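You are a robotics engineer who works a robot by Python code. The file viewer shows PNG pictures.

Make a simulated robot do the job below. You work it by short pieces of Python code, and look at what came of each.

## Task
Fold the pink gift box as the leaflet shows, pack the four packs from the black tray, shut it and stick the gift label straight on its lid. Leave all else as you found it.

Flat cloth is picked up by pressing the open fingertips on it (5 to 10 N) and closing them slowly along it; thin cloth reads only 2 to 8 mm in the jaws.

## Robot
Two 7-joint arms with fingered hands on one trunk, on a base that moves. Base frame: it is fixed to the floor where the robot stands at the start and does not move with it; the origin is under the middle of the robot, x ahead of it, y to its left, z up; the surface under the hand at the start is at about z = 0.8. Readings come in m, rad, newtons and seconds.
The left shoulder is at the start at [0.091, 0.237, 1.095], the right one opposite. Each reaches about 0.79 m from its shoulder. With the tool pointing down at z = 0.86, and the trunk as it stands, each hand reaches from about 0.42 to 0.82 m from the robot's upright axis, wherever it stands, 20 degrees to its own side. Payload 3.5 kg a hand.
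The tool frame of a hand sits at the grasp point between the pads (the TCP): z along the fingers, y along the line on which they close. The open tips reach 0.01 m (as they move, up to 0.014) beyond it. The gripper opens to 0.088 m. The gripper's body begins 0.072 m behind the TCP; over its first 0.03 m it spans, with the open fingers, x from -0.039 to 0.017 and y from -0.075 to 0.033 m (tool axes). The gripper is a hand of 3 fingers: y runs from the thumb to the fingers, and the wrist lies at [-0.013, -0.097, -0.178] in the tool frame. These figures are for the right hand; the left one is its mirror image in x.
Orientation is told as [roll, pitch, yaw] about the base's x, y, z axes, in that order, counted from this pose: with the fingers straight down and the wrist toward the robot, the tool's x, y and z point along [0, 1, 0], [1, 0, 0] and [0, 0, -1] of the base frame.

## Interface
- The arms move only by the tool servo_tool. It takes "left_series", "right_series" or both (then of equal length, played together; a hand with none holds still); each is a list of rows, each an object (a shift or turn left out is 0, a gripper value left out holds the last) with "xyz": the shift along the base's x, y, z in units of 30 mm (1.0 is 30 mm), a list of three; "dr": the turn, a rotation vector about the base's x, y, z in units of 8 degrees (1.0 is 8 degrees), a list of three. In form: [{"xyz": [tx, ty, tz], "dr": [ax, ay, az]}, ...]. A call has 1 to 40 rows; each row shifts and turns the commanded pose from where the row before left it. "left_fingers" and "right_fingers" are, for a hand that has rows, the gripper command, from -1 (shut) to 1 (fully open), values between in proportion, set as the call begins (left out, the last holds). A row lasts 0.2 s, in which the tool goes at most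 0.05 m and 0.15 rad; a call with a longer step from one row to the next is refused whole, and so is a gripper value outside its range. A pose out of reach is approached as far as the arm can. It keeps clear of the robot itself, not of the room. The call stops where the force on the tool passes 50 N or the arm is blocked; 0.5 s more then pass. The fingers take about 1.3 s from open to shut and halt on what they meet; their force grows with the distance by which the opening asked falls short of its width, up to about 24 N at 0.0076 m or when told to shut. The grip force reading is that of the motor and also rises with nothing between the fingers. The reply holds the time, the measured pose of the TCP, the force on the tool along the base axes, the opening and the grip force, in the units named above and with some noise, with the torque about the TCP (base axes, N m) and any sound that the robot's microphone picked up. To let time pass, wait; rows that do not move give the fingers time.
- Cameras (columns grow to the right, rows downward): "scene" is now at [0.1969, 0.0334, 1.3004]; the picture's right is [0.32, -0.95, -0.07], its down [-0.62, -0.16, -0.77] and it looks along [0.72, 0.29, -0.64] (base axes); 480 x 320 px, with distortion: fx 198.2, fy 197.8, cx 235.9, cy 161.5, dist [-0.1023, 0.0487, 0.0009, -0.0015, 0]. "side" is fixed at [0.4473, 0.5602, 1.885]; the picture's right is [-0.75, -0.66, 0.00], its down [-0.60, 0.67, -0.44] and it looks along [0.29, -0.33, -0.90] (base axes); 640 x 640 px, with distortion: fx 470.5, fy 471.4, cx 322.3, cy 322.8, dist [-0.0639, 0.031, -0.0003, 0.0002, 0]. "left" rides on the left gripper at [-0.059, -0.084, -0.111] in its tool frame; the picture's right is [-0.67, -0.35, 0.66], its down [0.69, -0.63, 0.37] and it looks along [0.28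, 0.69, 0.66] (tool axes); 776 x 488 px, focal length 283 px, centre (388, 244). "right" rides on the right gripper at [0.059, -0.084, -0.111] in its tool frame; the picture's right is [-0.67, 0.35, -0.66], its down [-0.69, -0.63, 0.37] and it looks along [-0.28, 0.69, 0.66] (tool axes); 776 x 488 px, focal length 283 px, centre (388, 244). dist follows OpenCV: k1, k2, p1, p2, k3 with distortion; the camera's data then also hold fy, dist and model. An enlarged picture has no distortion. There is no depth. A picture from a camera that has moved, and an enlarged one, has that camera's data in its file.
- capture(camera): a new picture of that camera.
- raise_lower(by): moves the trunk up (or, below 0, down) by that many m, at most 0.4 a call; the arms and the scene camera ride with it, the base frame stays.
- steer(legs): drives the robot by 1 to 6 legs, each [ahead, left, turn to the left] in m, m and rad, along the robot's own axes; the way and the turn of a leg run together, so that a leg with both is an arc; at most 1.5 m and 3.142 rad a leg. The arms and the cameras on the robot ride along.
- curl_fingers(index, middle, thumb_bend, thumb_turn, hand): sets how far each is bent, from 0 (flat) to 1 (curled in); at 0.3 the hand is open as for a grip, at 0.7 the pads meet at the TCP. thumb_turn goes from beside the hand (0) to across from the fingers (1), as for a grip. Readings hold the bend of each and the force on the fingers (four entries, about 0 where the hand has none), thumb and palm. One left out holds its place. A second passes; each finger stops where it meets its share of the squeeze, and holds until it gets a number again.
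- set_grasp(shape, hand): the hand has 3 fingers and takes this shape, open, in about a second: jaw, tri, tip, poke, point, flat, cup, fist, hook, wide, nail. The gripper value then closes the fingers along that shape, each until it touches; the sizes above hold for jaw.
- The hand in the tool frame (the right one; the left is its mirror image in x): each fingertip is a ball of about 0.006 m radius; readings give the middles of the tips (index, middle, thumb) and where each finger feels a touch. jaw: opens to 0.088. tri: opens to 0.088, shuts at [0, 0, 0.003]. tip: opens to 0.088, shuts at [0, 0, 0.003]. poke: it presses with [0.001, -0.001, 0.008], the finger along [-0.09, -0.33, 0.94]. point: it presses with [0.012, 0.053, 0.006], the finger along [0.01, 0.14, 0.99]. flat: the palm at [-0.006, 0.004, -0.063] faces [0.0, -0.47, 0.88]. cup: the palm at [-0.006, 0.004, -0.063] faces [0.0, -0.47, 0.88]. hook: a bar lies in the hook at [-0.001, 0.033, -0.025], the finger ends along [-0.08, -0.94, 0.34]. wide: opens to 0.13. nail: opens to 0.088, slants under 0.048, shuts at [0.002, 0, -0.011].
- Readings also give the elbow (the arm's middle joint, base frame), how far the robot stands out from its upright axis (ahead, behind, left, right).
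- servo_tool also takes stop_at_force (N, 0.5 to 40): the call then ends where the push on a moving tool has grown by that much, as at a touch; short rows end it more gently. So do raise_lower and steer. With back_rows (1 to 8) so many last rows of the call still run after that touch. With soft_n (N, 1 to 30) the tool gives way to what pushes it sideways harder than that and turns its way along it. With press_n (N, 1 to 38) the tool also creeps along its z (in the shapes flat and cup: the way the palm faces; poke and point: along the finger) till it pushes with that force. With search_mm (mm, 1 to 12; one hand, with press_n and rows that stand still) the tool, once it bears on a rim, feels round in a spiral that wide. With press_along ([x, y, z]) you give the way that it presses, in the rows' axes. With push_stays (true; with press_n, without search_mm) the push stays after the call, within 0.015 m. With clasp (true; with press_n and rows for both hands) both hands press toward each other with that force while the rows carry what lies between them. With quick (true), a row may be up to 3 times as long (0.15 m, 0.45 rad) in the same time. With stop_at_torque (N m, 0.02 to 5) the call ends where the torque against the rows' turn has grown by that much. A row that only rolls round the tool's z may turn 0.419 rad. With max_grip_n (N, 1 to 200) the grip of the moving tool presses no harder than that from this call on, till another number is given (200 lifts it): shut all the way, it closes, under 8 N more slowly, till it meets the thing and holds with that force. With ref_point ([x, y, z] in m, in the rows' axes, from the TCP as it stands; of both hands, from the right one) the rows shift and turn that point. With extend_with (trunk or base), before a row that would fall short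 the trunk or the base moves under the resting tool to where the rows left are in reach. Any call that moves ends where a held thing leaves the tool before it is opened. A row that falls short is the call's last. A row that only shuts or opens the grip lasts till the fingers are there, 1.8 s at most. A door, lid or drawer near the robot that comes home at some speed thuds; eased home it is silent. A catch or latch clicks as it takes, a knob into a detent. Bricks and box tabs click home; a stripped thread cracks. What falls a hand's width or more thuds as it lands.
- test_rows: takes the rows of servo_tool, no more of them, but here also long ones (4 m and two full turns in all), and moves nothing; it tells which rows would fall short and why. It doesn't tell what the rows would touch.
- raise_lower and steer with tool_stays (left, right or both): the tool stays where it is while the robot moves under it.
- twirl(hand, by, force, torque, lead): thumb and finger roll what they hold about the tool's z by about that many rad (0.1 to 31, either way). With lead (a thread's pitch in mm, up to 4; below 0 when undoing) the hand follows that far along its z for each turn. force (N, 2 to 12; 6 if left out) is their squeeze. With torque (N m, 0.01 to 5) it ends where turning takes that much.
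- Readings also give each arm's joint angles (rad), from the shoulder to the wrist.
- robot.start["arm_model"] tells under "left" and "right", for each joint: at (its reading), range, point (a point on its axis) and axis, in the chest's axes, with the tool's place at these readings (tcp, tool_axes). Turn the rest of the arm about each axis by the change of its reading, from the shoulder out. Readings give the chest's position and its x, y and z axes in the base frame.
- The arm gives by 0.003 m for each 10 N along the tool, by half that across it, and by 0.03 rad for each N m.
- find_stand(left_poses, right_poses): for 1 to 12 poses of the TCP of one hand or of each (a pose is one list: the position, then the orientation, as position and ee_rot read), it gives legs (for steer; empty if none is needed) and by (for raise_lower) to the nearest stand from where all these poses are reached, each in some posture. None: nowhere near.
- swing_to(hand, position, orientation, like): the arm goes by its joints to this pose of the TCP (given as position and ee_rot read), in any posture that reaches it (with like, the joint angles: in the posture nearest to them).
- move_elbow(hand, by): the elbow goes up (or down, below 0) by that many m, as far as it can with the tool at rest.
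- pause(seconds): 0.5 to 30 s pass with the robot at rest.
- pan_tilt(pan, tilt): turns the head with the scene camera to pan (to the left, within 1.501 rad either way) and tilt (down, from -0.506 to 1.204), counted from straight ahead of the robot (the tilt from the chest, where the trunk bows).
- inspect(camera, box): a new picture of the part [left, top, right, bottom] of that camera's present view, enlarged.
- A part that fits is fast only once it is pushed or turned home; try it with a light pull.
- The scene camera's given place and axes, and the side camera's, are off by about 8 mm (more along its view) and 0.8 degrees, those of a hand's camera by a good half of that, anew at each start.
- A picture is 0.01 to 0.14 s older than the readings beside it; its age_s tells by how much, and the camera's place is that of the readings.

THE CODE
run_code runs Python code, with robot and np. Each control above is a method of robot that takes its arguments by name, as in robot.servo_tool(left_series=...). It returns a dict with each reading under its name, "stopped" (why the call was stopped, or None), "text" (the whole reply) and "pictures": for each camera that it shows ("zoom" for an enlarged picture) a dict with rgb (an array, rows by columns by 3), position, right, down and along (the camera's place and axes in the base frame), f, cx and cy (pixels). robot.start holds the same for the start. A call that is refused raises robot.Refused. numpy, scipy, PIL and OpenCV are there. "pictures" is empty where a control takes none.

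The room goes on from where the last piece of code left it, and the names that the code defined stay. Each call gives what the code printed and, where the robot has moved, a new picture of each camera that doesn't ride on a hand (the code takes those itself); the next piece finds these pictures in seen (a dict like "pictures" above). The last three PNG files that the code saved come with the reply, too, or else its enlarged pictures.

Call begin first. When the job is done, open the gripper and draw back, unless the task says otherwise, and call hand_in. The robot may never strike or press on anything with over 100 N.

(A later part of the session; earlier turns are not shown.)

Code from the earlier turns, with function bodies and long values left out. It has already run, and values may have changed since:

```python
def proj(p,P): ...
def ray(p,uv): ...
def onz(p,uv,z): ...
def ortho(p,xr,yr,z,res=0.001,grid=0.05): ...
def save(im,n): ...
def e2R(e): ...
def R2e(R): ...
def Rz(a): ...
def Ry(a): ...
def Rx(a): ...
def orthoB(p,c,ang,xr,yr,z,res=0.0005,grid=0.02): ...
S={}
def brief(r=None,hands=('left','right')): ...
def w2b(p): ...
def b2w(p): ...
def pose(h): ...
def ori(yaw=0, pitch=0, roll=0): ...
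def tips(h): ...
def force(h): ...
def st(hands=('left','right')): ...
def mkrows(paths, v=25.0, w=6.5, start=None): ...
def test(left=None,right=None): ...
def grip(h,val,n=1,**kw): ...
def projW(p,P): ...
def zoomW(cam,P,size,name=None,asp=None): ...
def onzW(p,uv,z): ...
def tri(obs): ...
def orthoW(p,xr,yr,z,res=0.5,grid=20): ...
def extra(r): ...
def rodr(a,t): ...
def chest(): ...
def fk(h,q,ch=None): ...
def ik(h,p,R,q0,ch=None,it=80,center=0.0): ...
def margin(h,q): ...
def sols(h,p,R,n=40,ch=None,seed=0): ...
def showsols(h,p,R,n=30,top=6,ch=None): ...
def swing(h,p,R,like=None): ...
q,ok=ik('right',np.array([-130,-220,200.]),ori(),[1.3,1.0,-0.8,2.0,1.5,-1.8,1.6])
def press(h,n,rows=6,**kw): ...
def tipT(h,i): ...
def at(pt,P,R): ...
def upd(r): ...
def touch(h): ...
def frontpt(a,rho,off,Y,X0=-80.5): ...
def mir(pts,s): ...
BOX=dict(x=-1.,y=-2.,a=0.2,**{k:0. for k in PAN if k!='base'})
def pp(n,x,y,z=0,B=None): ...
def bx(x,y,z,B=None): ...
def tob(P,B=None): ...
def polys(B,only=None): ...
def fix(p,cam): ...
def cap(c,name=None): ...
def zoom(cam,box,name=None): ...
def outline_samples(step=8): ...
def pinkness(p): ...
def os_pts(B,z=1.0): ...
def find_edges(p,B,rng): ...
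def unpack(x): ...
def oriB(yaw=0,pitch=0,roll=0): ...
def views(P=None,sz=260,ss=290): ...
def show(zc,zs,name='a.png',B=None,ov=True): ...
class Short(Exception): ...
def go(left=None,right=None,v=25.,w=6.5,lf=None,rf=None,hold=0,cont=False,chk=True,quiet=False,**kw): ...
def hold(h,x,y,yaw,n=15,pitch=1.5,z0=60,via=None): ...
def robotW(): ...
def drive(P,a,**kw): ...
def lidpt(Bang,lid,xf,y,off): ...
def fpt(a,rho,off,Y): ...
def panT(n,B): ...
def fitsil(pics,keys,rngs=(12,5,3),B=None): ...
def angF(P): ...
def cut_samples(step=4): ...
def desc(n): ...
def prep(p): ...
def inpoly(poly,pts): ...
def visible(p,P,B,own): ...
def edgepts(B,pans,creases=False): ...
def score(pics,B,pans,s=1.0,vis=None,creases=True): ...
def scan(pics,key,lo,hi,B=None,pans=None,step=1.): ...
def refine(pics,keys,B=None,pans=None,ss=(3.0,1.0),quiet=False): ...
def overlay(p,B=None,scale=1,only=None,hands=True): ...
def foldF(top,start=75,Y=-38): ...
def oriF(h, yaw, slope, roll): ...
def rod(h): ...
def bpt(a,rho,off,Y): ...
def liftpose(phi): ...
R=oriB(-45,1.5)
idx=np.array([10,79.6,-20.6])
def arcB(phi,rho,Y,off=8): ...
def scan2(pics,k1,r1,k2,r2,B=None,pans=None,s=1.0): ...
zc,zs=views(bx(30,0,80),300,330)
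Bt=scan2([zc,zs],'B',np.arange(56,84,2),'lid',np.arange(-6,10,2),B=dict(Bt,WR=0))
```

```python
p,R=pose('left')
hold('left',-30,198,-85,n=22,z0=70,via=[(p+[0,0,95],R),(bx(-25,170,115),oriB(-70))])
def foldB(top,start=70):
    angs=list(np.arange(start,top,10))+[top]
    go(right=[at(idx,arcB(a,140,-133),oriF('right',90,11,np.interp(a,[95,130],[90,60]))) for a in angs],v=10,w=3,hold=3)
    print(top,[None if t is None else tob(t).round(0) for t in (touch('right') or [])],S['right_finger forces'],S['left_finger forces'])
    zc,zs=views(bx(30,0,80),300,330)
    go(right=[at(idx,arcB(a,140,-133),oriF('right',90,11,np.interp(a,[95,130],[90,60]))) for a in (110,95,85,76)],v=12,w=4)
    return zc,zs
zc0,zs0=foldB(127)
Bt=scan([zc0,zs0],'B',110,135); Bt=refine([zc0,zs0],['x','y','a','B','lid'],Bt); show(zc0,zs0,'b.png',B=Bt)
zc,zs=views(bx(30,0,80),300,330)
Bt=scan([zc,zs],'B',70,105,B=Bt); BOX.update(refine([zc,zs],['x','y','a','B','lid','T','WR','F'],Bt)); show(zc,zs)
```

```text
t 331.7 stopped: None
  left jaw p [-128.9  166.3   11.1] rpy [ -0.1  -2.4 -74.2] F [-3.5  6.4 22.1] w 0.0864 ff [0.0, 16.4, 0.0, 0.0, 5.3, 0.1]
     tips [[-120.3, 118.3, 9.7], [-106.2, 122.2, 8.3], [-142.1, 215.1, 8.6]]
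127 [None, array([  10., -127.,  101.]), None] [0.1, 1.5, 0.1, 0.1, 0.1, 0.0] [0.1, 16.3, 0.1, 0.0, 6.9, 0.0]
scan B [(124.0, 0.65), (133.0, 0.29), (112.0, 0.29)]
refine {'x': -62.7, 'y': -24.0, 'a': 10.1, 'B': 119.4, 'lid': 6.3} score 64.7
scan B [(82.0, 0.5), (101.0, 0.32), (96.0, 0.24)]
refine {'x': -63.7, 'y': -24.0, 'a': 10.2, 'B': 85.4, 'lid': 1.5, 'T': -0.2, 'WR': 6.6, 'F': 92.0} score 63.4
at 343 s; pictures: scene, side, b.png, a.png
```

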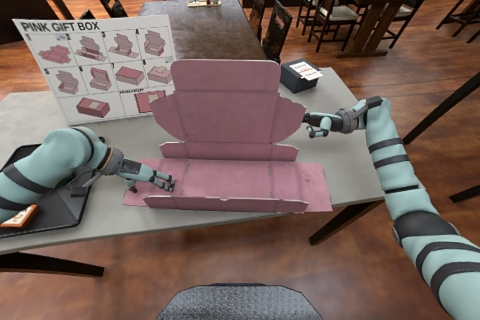

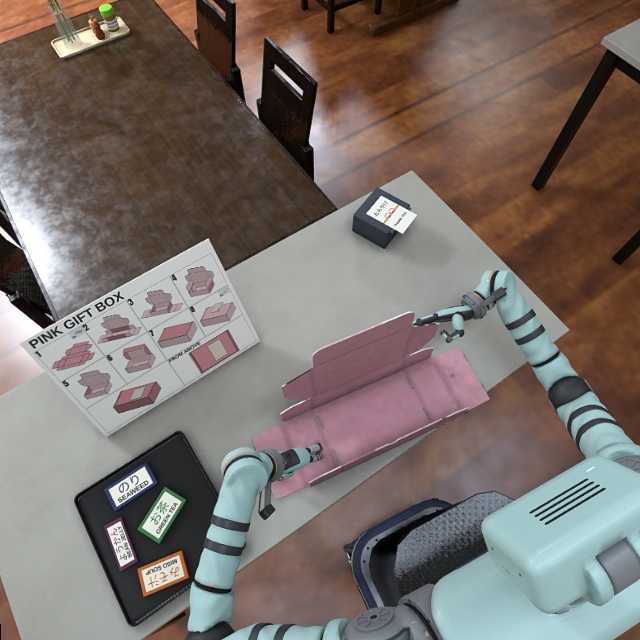

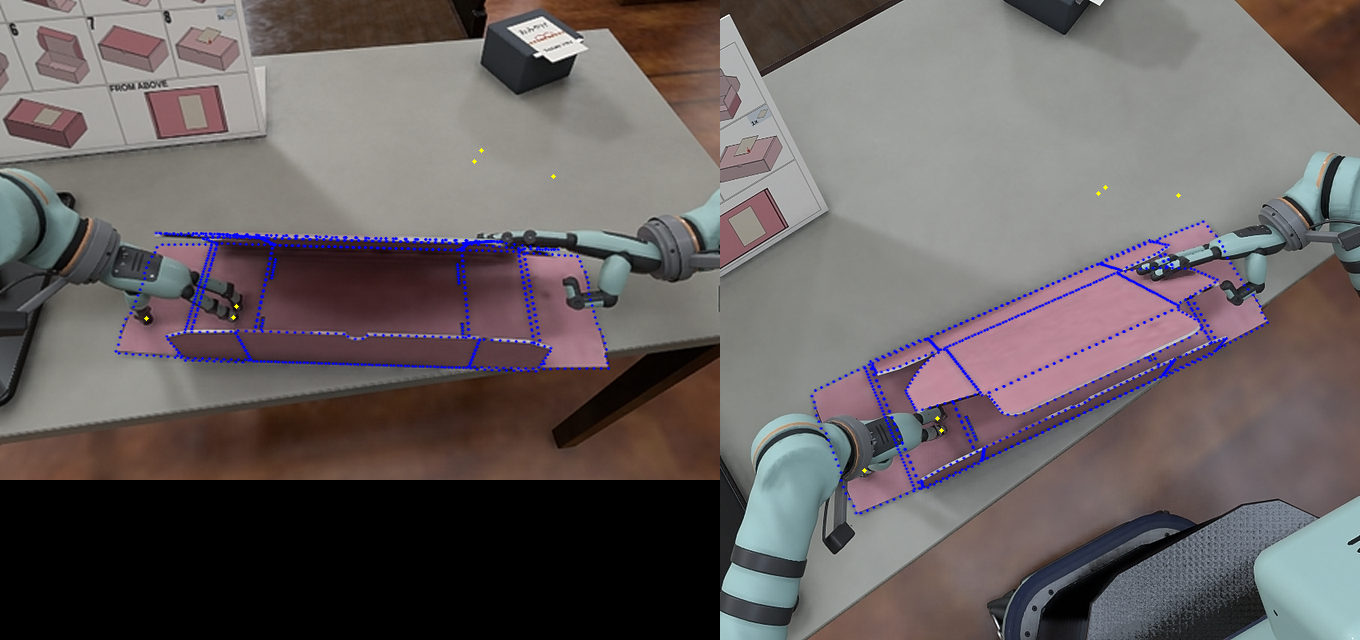

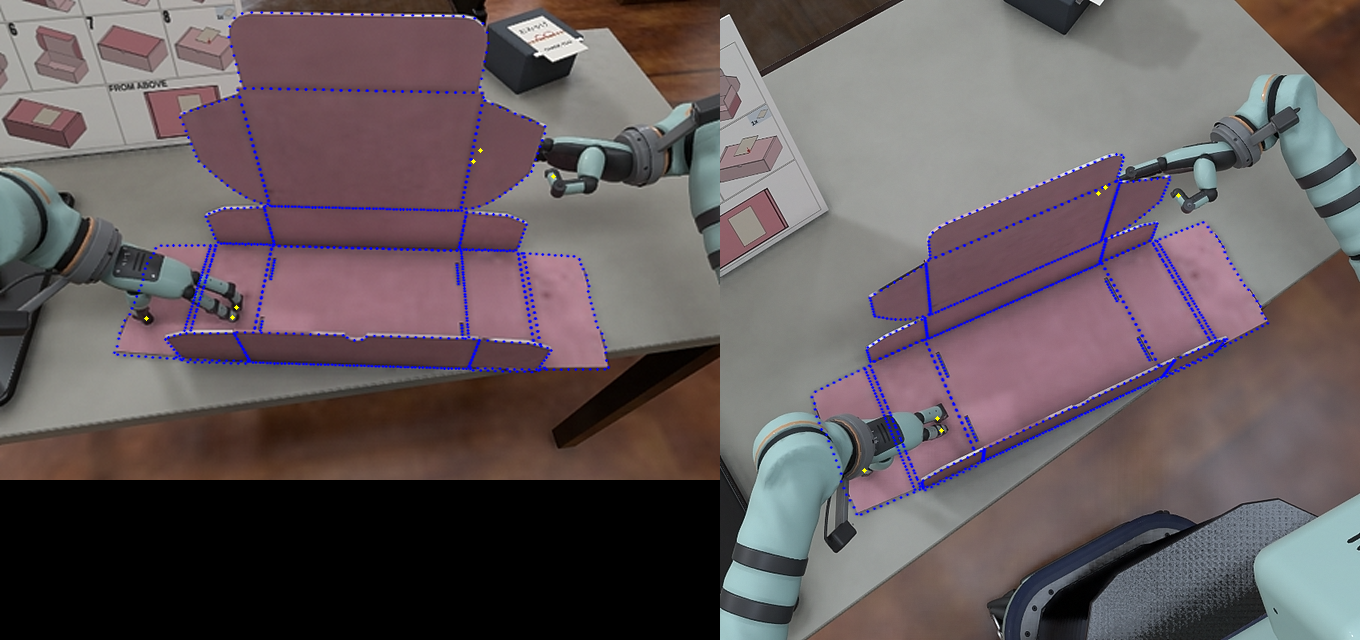

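```python
zc0,zs0=foldB(129,start=85)
zc,zs=views(bx(30,0,80),300,330)
Bt=scan2([zc,zs],'B',np.arange(82,98,1.),'lid',np.arange(-2,8,1.5)); BOX.update(refine([zc,zs],['x','y','a','B','lid','T','WR','F'],Bt)); show(zc,zs)
```

```text
129 [array([  -4., -132.,  115.]), None, None] [1.1, 0.0, 0.0, 0.0, 0.0, 0.1] [0.0, 14.9, 0.0, 0.0, 8.3, 0.0]
scan2 B lid [(0.63, 95.0, 1.0), (0.62, 96.0, -0.5), (0.62, 94.0, 2.5), (0.6, 93.0, 4.0)]
refine {'x': -63.6, 'y': -23.9, 'a': 10.2, 'B': 95.2, 'lid': 1.2, 'T': 0.0, 'WR': 6.6, 'F': 92.0} score 63.6
at 354 s; pictures: scene, side, a.png
```

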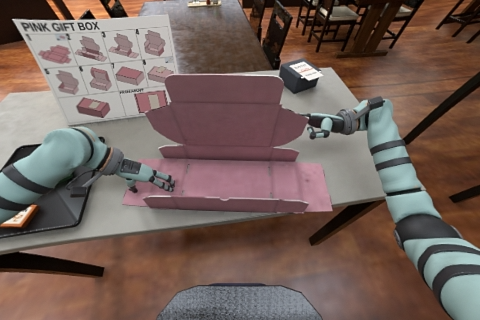

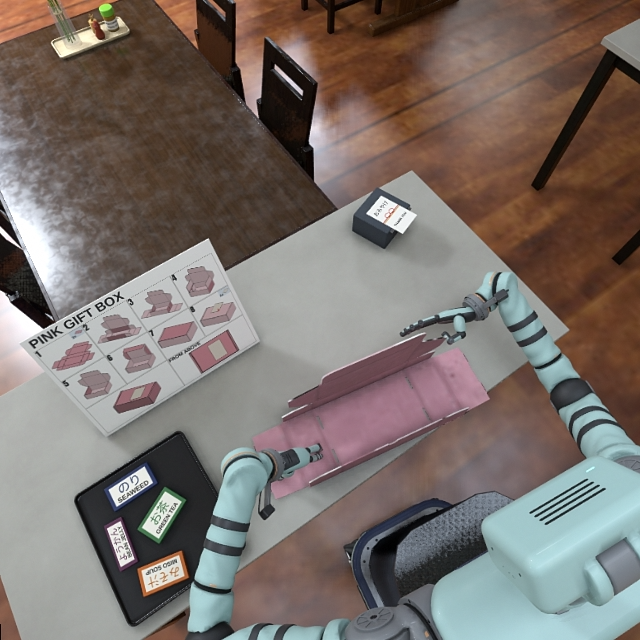

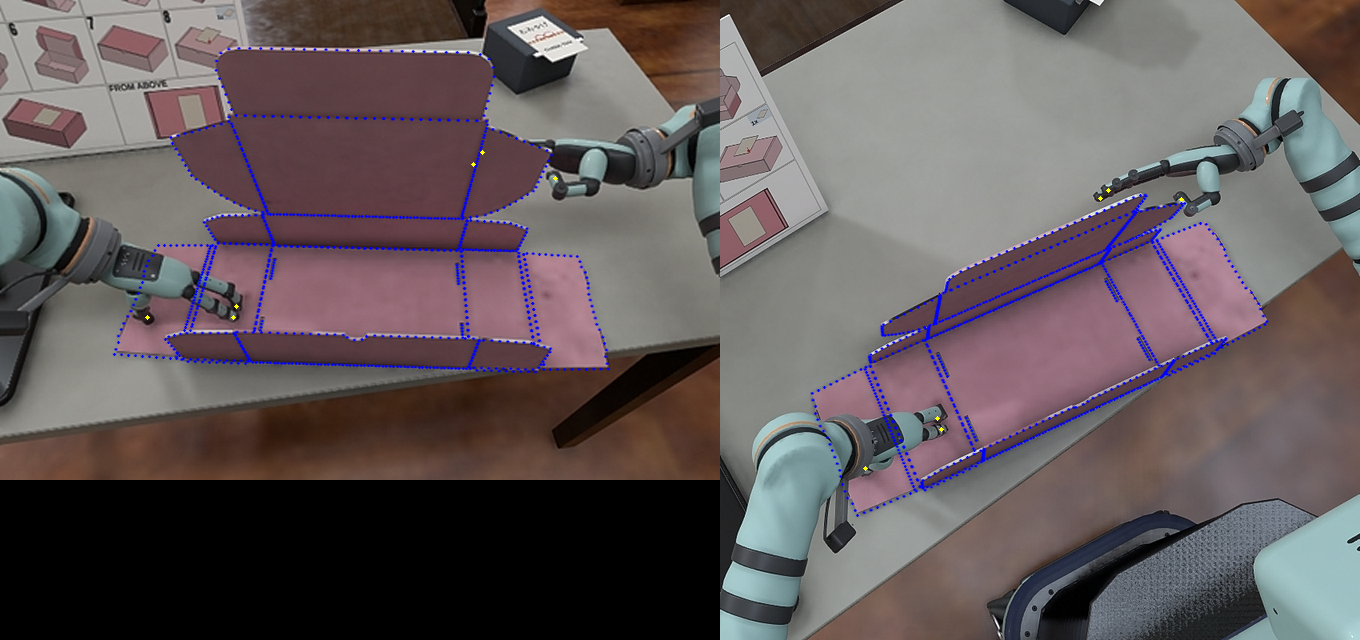

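```python
RA=oriF('right',88,11,90)
go(right=[at(idx,arcB(80,140,-215),RA),at(idx,arcB(108,140,-215,-8),RA),at(idx,arcB(108,140,-130,-8),RA)],v=20)
def unfoldB(lo):
    go(right=[at(idx,arcB(a,140,-130,-8),RA) for a in (97,90,lo)],v=6,hold=2)
    print([None if t is None else tob(t).round(0) for t in (touch('right') or [])],S['right_finger forces'])
    z=views(bx(30,0,80),300,330)
    Bt=scan(list(z),'B',70,95)
    go(right=at(idx,arcB(103,140,-130,-8),RA),v=10)
    zc,zs=views(bx(30,0,80),300,330)
    Bt=scan([zc,zs],'B',80,100); BOX.update(refine([zc,zs],['x','y','a','B','lid','WR','F'],Bt)); show(zc,zs)
unfoldB(83)
```

```text
[] [0.1, 0.3, 0.0, 0.1, 0.0, 0.0]
scan B [(78.0, 0.55), (92.0, 0.18)]
scan B [(98.0, 0.21), (95.0, 0.18)]
refine {'x': -63.5, 'y': -23.9, 'a': 10.2, 'B': 79.8, 'lid': 1.2, 'WR': 6.3, 'F': 92.2} score 59.6
at 366 s; pictures: scene, side, a.png
```

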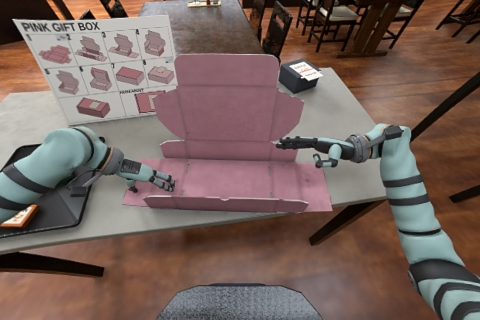

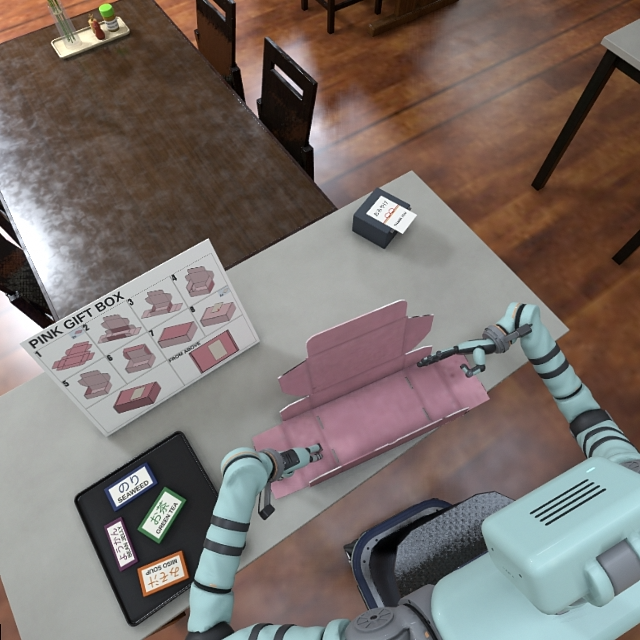

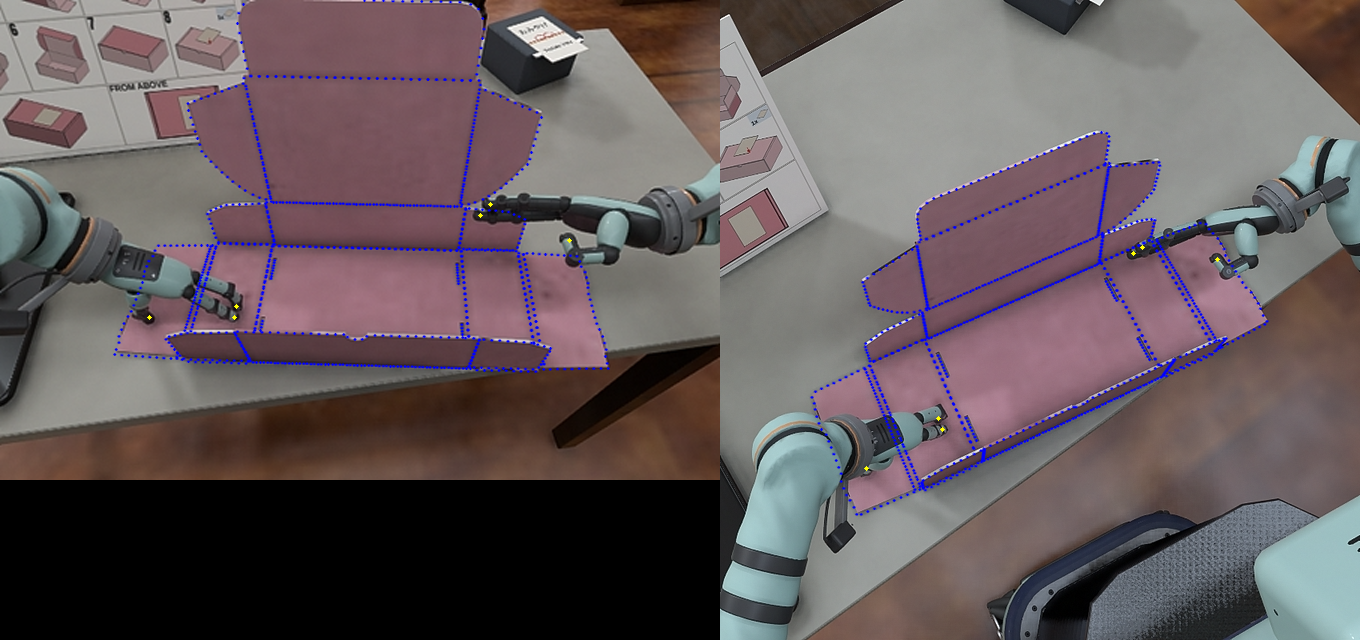

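```python
def earpt(n,psi,r=55,h=24,off=7.5,wall=89):
    sx=1 if n[1]=='B' else -1; sy=1 if n[2]=='L' else -1
    return pp(n,sx*(79.5+h),sy*(120+r),-off,dict(BOX,**{n:psi,n[1]:wall}))
mid=np.array([-8.8,88.9,-17.6])
def foldear(h,n,top,start=0,R=None,pt=None,back=True):
    R=R if R is not None else oriF(h,88 if h=='right' else -88,11,90); pt=pt if pt is not None else tipT(h,1)
    angs=list(np.arange(start,top,12))+[top]
    go(**{h:[at(pt,earpt(n,a),R) for a in angs]},v=9,hold=2)
    print(n,top,[None if t is None else tob(t).round(0) for t in (touch(h) or [])],S[h+'_finger forces'])
    z=views(bx(0,0,40),260,300)
    if back: go(**{h:[at(pt,earpt(n,a),R) for a in (110,95,80,68)]},v=14)
    return z
RA=oriF('right',88,11,90)
go(right=[at(mid,bx(50,-225,110),RA),at(mid,bx(100,-225,40),RA),at(mid,earpt('eBR',0,off=12,wall=80),RA)])
z0=foldear('right','eBR',126,pt=mid)
zc,zs=views(bx(0,0,40),260,300)
Bt=scan([zc,zs],'B',75,100,pans=['B','lid','T','WL','WR']); Bt=scan([zc,zs],'eBR',60,120,B=Bt); BOX.update(refine([zc,zs],['x','y','a','B','lid','eBR','F'],Bt)); show(zc,zs)
Bt=scan(list(z0),'B',75,100,pans=['B','lid','T','WL','WR']); Bt=scan(list(z0),'eBR',100,140,B=Bt);show(*z0,'b.png',B=Bt)
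```

```text
eBR 126 [None, array([ 42., -89.,  19.]), None] [0.0, 1.2, 0.0, 0.0, 0.1, 0.0]
scan B [(81.0, 0.46), (98.0, 0.13), (88.0, 0.11)]
scan eBR [(90.0, 1.09), (68.0, 0.19), (62.0, 0.16)]
refine {'x': -63.4, 'y': -23.9, 'a': 10.4, 'B': 81.3, 'lid': 1.3, 'eBR': 90.1, 'F': 92.2} score 59.0
scan B [(81.0, 0.38), (83.0, 0.27), (99.0, 0.12)]
scan eBR [(134.0, 1.11)]
at 380 s; pictures: scene, side, a.png, b.png
```

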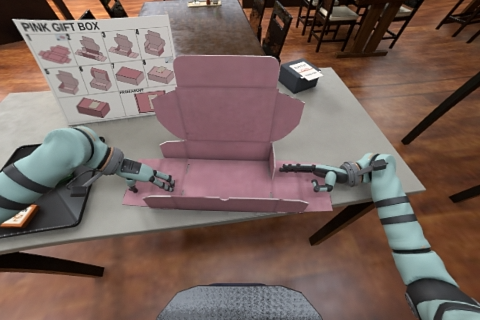

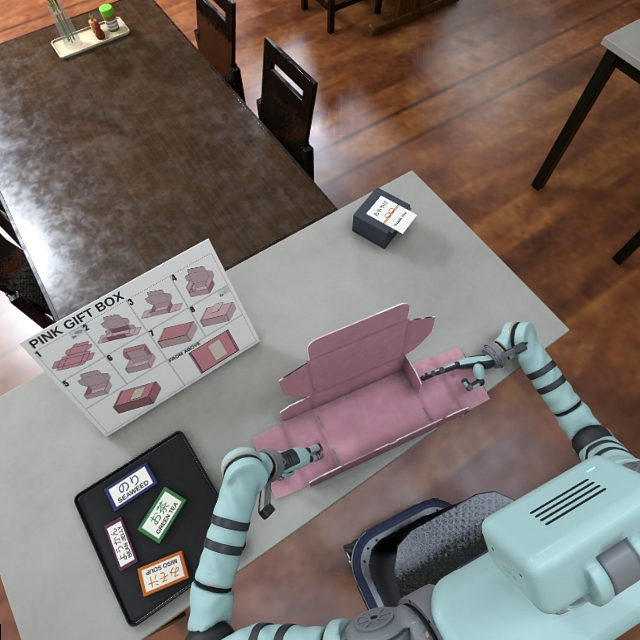

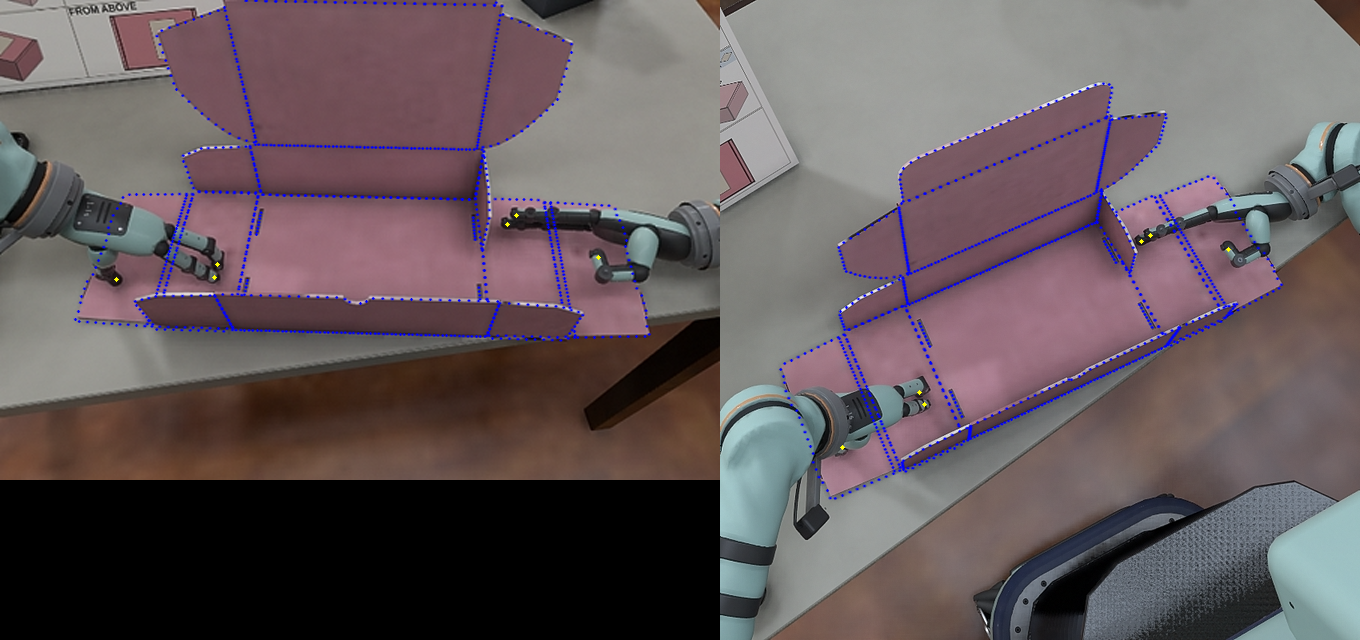

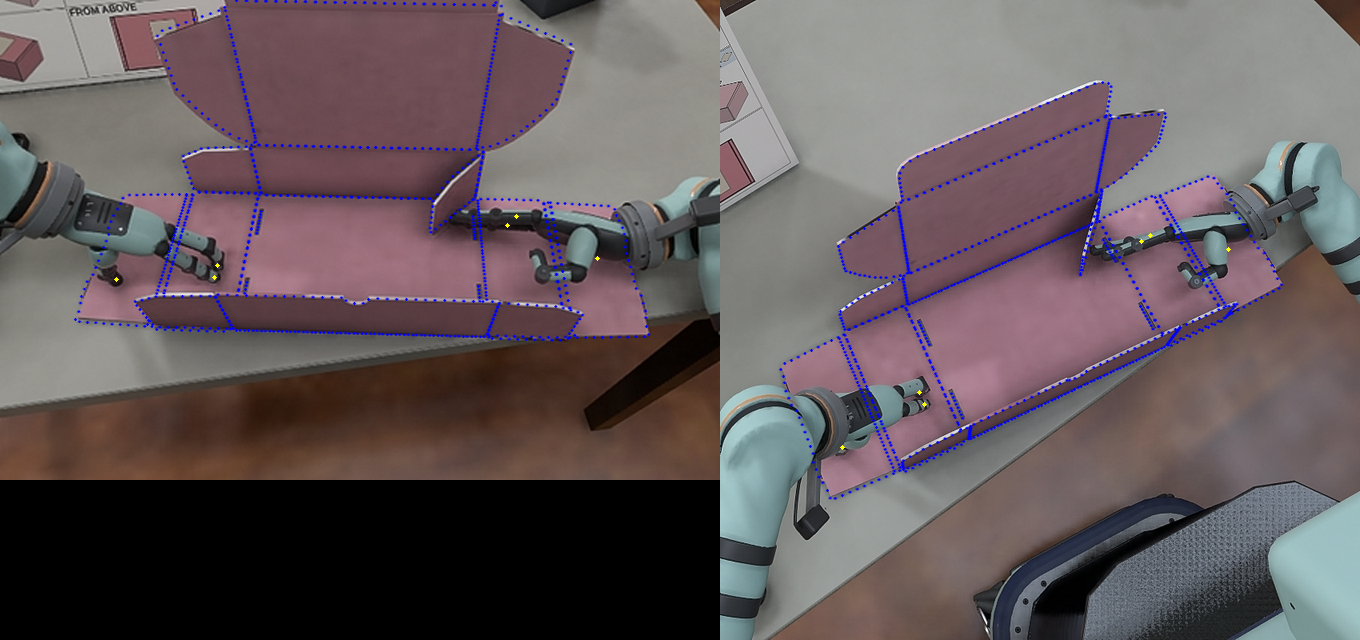

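```python
go(right=[at(mid,bx(15,-222,32),RA),at(mid,bx(-95,-222,30),RA),at(mid,earpt('eFR',0,off=13,wall=92),RA)])
z0=foldear('right','eFR',130,pt=mid)
zc,zs=views(bx(0,0,40),260,300)
Bt=scan([zc,zs],'eFR',60,120); BOX.update(refine([zc,zs],['x','y','a','B','eFR','eBR','F'],Bt)); show(zc,zs)
Bt=scan(list(z0),'eFR',100,145,B=Bt)
```

```text
eFR 130 [array([-39., -90.,  48.]), None, None] [0.7, 0.0, 0.0, 0.0, 0.0, 0.0]
scan eFR [(90.0, 0.8), (70.0, 0.27), (63.0, 0.22)]
refine {'x': -62.8, 'y': -24.2, 'a': 10.4, 'B': 81.3, 'eFR': 92.0, 'eBR': 90.7, 'F': 84.1} score 60.6
scan eFR [(127.0, 0.64), (102.0, 0.18)]
at 393 s; pictures: scene, side, a.png
```

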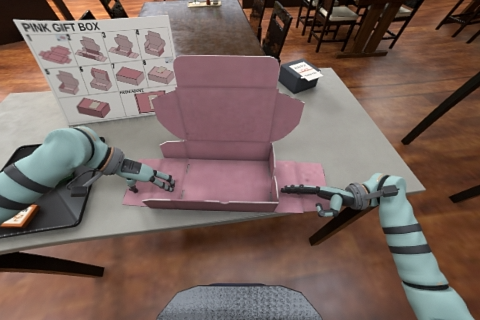

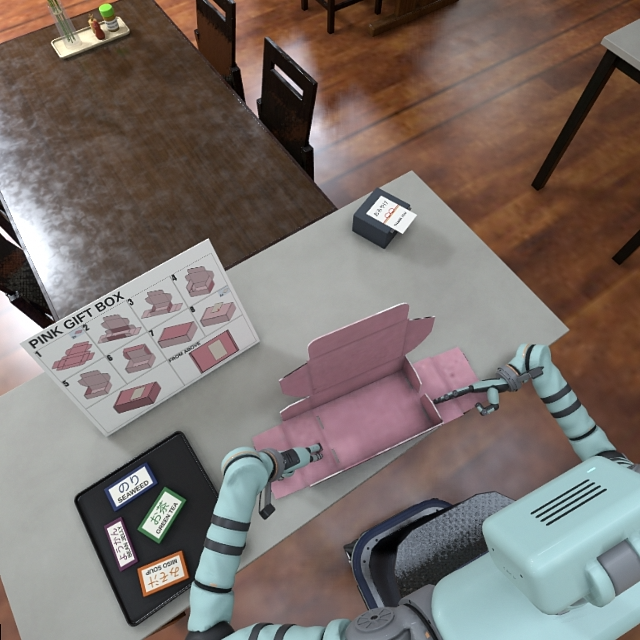

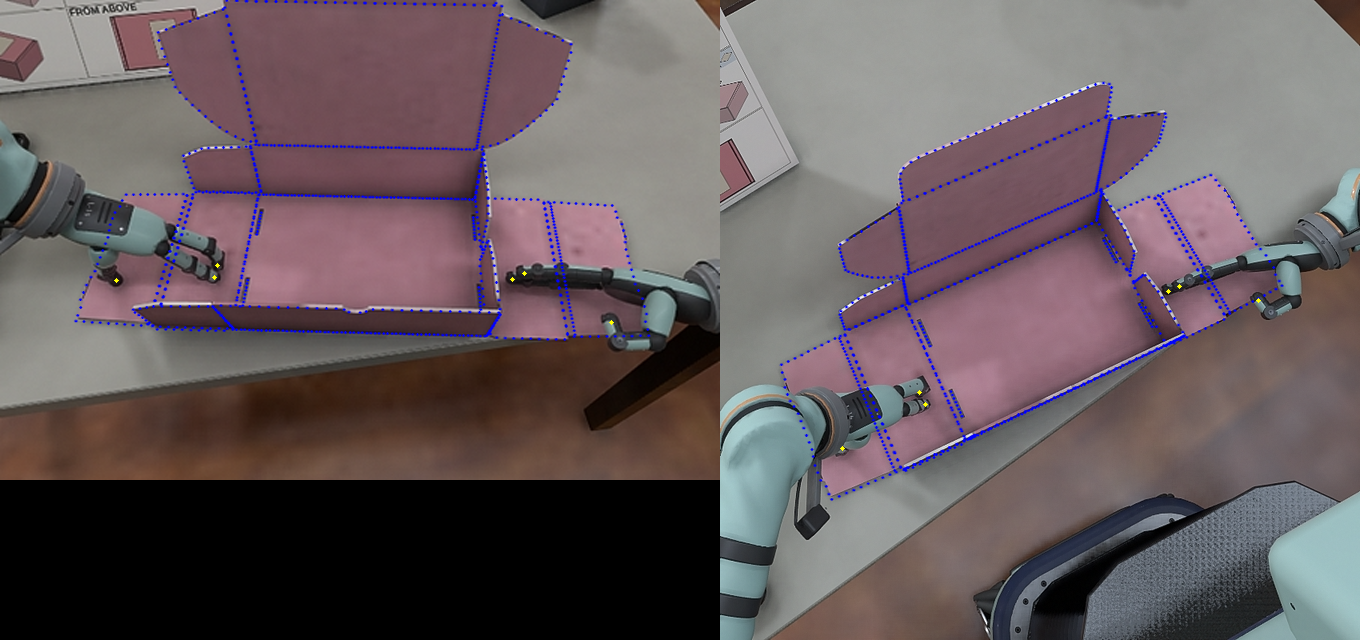

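```python
p,R=pose('left')
go(right=[at(mid,bx(-30,-200,70),RA),at(mid,bx(-20,-190,150),oriF('right',75,30,30)),(bx(-10,-150,150),oriB(75))],left=[(p+[0,0,30],R),(p+[0,0,80],R),(bx(-20,260,130),oriB(-75))])
upd(robot.set_grasp(shape='jaw',hand='right'))
hold('right',-5,-40,75,n=15,z0=110)
rod('left')
midL=tipT('left',1); idxL=tipT('left',0)
LA=oriF('left',-88,17,90)
path=[at(midL,bx(20,225,130),oriF('left',-80,25,50)),at(midL,bx(60,225,70),LA),at(midL,bx(100,225,40),LA),at(midL,earpt('eBL',0,off=12,wall=81),LA)]
r=test(left=path+[at(midL,earpt('eBL',a),LA) for a in (40,80,126)]+[at(midL,bx(15,222,32),LA),at(midL,bx(-98,222,30),LA),at(midL,earpt('eFL',0),LA),at(midL,earpt('eFL',130),LA)])
zc,zs=views(bx(0,0,40),260,300); BOX.update(refine([zc,zs],['x','y','a','B','F'])); show(zc,zs)
```

```text
!! left off by 9.0 mm 0.5 deg [0.538, 1.443, -0.182, 2.004, 2.375, -1.487, -0.312]
t 406.1 stopped: None
  right jaw p [-61.1 -63.   11. ] rpy [ 0.  -2.3 85. ] F [ 0.3 -3.7 15.1] w 0.0857 ff [0.0, 9.5, 0.0, 0.0, 6.1, 0.1]
     tips [[-61.1, -13.3, 10.9], [-47.4, -13.5, 8.6], [-64.8, -114.0, 7.5]]
[[-0.0081, 0.0626, -0.0052], [0.0089, 0.0878, -0.0153], [-0.0054, -0.0021, -0.0336]]
left hand would fall short: row 3, 4, 9, 10 (row 3: joint 5 at its end (1 is at the shoulder); short by 0.016 m and 0.279 rad; another posture of the arm reaches the last pose; with extend_with the robot looks for a place from which the rows are in reach)
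left fingertips at the last pose, as now bent (base frame): [[0.538, 0.382, 0.846], [0.558, 0.369, 0.827], [0.538, 0.453, 0.864]]
refine {'x': -62.6, 'y': -24.2, 'a': 10.5, 'B': 81.5, 'F': 83.8} score 54.0
at 413 s; pictures: scene, side, a.png
```

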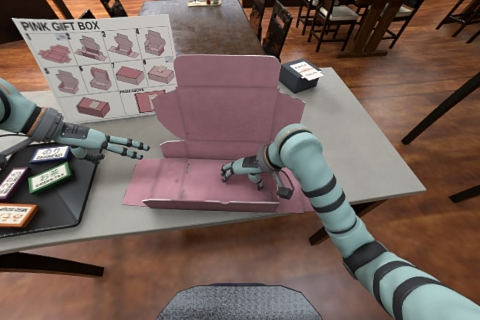

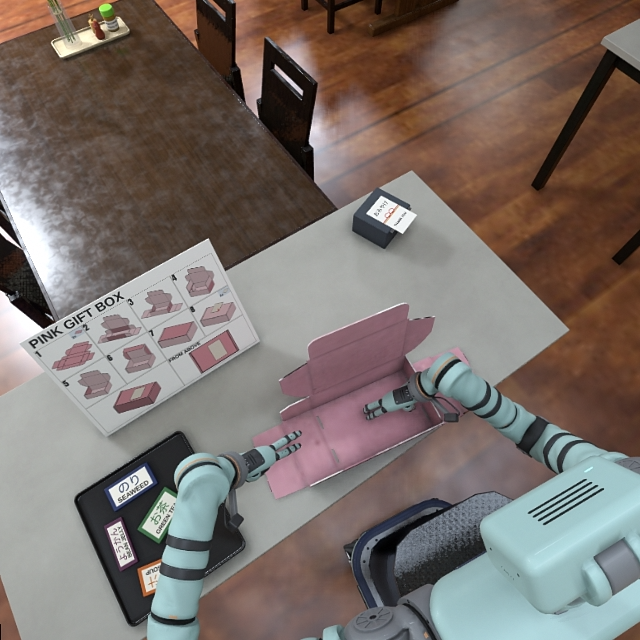

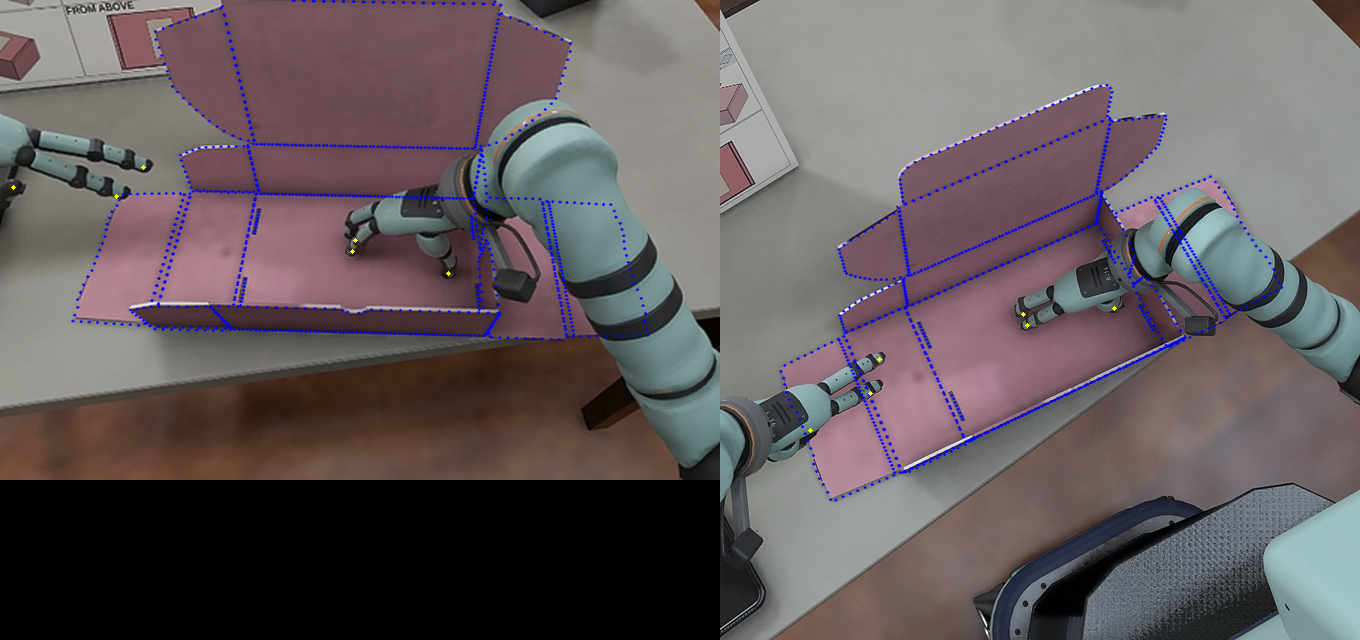

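```python
upd(robot.curl_fingers(index=0.0,middle=0.0,hand='left')); upd(robot.pause(seconds=1.5)); print(S['left_fingertips'],S['left_joint angles'])
midL=tipT('left',1); idxL=tipT('left',0)
def track(h,path,q0,center=0.3):
    q=np.array(q0,float); out=[]; ch=chest()
    for p,R in path:
        q,ok=ik(h,np.array(p,float),R,q,ch,center=center); out.append((q.copy(),ok,margin(h,q)))
    return out
for roll in (90,65,45):
    LA=oriF('left',-88,17,roll)
    path=[at(midL,bx(100,225,40),LA)]+[at(midL,earpt('eBL',a),LA) for a in (0,60,126)]+[at(midL,bx(15,222,32),LA),at(midL,bx(-98,222,30),LA),at(midL,earpt('eFL',0),LA),at(midL,earpt('eFL',130),LA)]
    print('roll',roll)
    for q in sols('left',*path[0],n=25)[:5]:
        o=track('left',path,q); print('  ',q.round(2),all(x[1] for x in o),round(min(x[2] for x in o),2),fk('left',q)[2][3].round())
```

```text
[[-0.0098, 0.0808, -0.021], [0.009, 0.089, -0.0156], [-0.0054, -0.0021, -0.0336]] [0.539, 1.445, -0.183, 2.0, 2.377, -1.491, -0.314]
roll 90
   [ 1.12  1.17 -1.31  0.97 -0.83  1.91  2.1 ] True 0.6 [-312.  369.  232.]
   [ 0.97  1.11 -0.96  0.97 -1.09  1.97  2.19] True 0.6 [-324.  367.  204.]
   [ 1.39  1.16 -1.88  0.97 -0.47  1.9   1.9 ] True 0.6 [-286.  360.  270.]
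   [ 0.77  0.89 -0.29  0.95 -1.76  2.26  2.25] True 0.31 [-330.  341.  143.]
   [ 1.26  1.18 -1.61  0.97 -2.56 -1.89  0.08] True 0.13 [-300.  367.  253.]
roll 65
   [ 1.01  1.11 -1.05  0.94 -1.07  1.92  1.75] True 0.62 [-318.  366.  209.]
   [ 0.87  1.02 -0.66  0.93 -1.42  2.04  1.81] True 0.64 [-326.  357.  175.]
   [ 1.39  1.14 -1.89  0.94 -0.48  1.84  1.5 ] True 0.62 [-283.  358.  267.]
   [ 0.78  0.84 -0.2   0.92 -1.94  2.3   1.78] True 0.62 [-324.  333.  135.]
   [ 1.31  1.16 -1.73  0.94 -2.57 -1.84 -0.42] True 0.09 [-291.  362.  257.]
roll 45
   [ 1.07  1.12 -1.18  0.91 -0.98  1.84  1.4 ] True 0.64 [-310.  364.  217.]
   [ 0.88  1.01 -0.68  0.9  -1.42  1.98  1.48] True 0.66 [-322.  355.  176.]
   [ 1.38  1.13 -1.89  0.91 -0.47  1.78  1.18] True 0.63 [-280.  356.  264.]
   [ 0.79  0.84 -0.21  0.9  -1.96  2.24  1.45] True 0.66 [-321.  332.  137.]
   [ 1.35  1.14 -1.82  0.91 -2.56 -1.78 -0.83] True 0.08 [-284.  358.  260.]
at 417 s; pictures: scene, side
```

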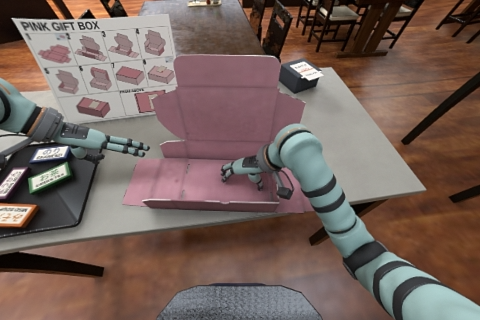

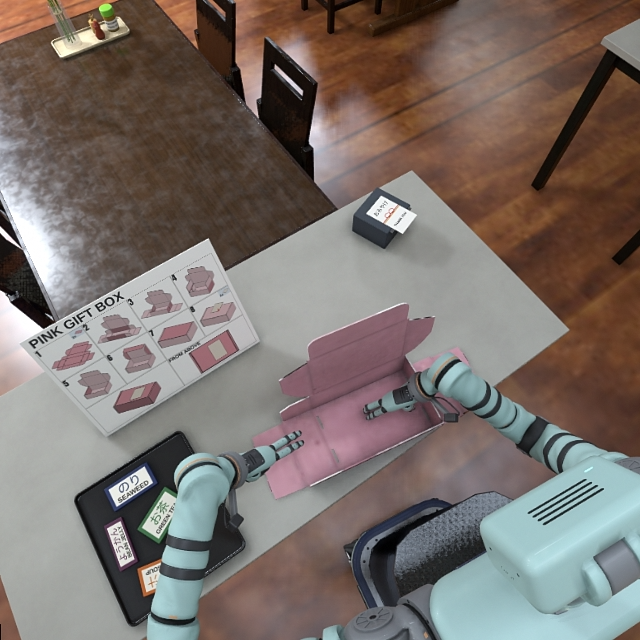

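```python
Ps=bx(-150,300,250); Rs=oriF('left',-70,25,30)
go(left=[(bx(-60,280,200),oriB(-70,5)),(Ps,Rs)])
q,ok=ik('left',Ps,Rs,[1.1,1.2,-1.2,1.8,-0.8,1.5,1.6],center=0.3); print(q,ok,fk('left',q)[2][3])
swing('left',Ps,Rs,q); st(); print(S['left_joint angles'])
LA=oriF('left',-88,17,90)
path=[at(midL,bx(20,225,130),oriF('left',-80,25,60)),at(midL,bx(60,225,70),LA),at(midL,bx(100,225,40),LA),at(midL,earpt('eBL',0,off=12,wall=81),LA)]
r=test(left=path+[at(midL,earpt('eBL',a),LA) for a in (40,80,126)]+[at(midL,bx(15,222,32),LA),at(midL,bx(-98,222,30),LA),at(midL,earpt('eFL',0),LA),at(midL,earpt('eFL',130),LA)])
```

```text
Traceback (most recent call last):
  File "code67", line 3, in <module>
    go(left=[(bx(-60,280,200),oriB(-70,5)),(Ps,Rs)])
    ~~^^^^^^^^^^^^^^^^^^^^^^^^^^^^^^^^^^^^^^^^^^^^^^
  File "code29", line 11, in go
    if 'fall short' in t: raise Short(t.split('fingertips')[0])
                          ^^^^^^^^^^^^^^^^^^^^^^^^^^^^^^^^^^^^^
Short: left hand would fall short: row 4 (row 4: joint 5 at its end (1 is at the shoulder); short by 0.028 m and 0.14 rad; another posture of the arm reaches the last pose; with extend_with the robot looks for a place from which the rows are in reach)
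left
at 419 s; pictures: scene, side
```

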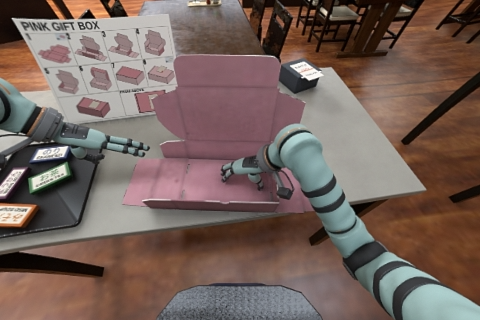

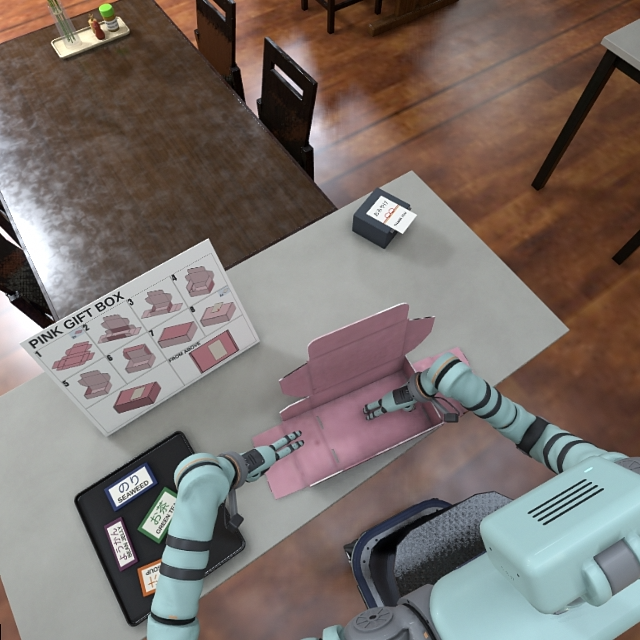

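```python
Ps=bx(-90,300,230); Rs=oriB(-70,0)
go(left=(Ps,Rs))
q,ok=ik('left',Ps,Rs,[1.1,1.2,-1.2,1.8,-0.8,1.5,1.6],center=0.3); print(q,ok,fk('left',q)[2][3])
swing('left',Ps,Rs,q); st(); print(S['left_joint angles'])
LA=oriF('left',-88,17,90)
path=[at(midL,bx(20,225,130),oriF('left',-80,25,60)),at(midL,bx(60,225,70),LA),at(midL,bx(100,225,40),LA),at(midL,earpt('eBL',0,off=12,wall=81),LA)]
r=test(left=path+[at(midL,earpt('eBL',a),LA) for a in (40,80,126)]+[at(midL,bx(15,222,32),LA),at(midL,bx(-98,222,30),LA),at(midL,earpt('eFL',0),LA),at(midL,earpt('eFL',130),LA)])
```

```text
[ 1.271  2.137 -0.992  2.135 -0.955  1.273  1.77 ] True [-529.32   371.022  423.505]
t 427.7 stopped: None
  left fingers p [-205.4  253.7  230.1] rpy [  0.1  -0.2 -59.4] F [0.8 0.1 0.6] w 0.0688 ff [0.1, 0.0, 0.0, 0.0, 0.0, 0.0]
     tips [[-172.8, 178.7, 250.6], [-152.4, 181.8, 246.0], [-211.3, 252.9, 263.7]]
  right jaw p [-60.7 -62.3  10.5] rpy [ 0.1 -1.5 85.2] F [ 0.8 -0.9 15. ] w 0.0756 ff [0.0, 6.1, 0.0, 0.0, 8.8, 0.0]
     tips [[-60.8, -12.6, 9.7], [-47.7, -12.9, 9.4], [-65.0, -110.0, 8.8]]
[1.189, 2.175, -0.915, 2.143, -0.902, 1.257, 1.744]
every row is in reach
left fingertips at the last pose, as now bent (base frame): [[0.553, 0.375, 0.847], [0.554, 0.371, 0.827], [0.535, 0.455, 0.864]]
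at 428 s; pictures: scene, side
```

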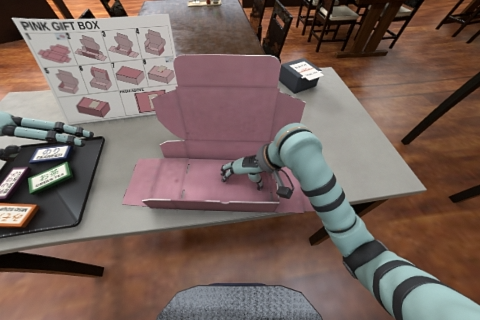

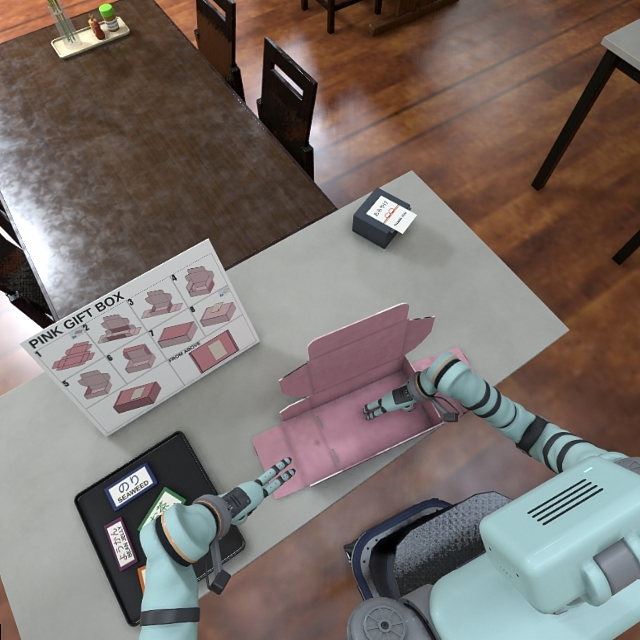

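```python
go(left=path[:3]); st('left'); print(S['left_joint angles'],fk('left',S['left_joint angles'])[2].round())
zc,zs=views(bx(40,330,40),260,300); show(zc,zs,ov=False)
```

```text
t 433.6 stopped: None
  left fingers p [-85.6 248.5  64. ] rpy [-78.8  12.3 -33.5] F [-0.2 -0.7  1.3] w 0.0687 ff [0.0, 0.1, 0.1, 0.1, 0.0, 0.0]
     tips [[-7.0, 218.0, 60.3], [-4.7, 215.4, 39.4], [-67.5, 274.9, 76.0]]
[1.094, 1.164, -1.276, 0.977, -0.848, 1.918, 2.101] [[-458.   39.  290.]
 [-452.  106.  297.]
 [-418.  188.  281.]
 [-315.  367.  232.]
 [-238.  411.  195.]
 [ -66.  442.  110.]
 [ -64.  389.   95.]]
at 434 s; pictures: scene, side, a.png
```

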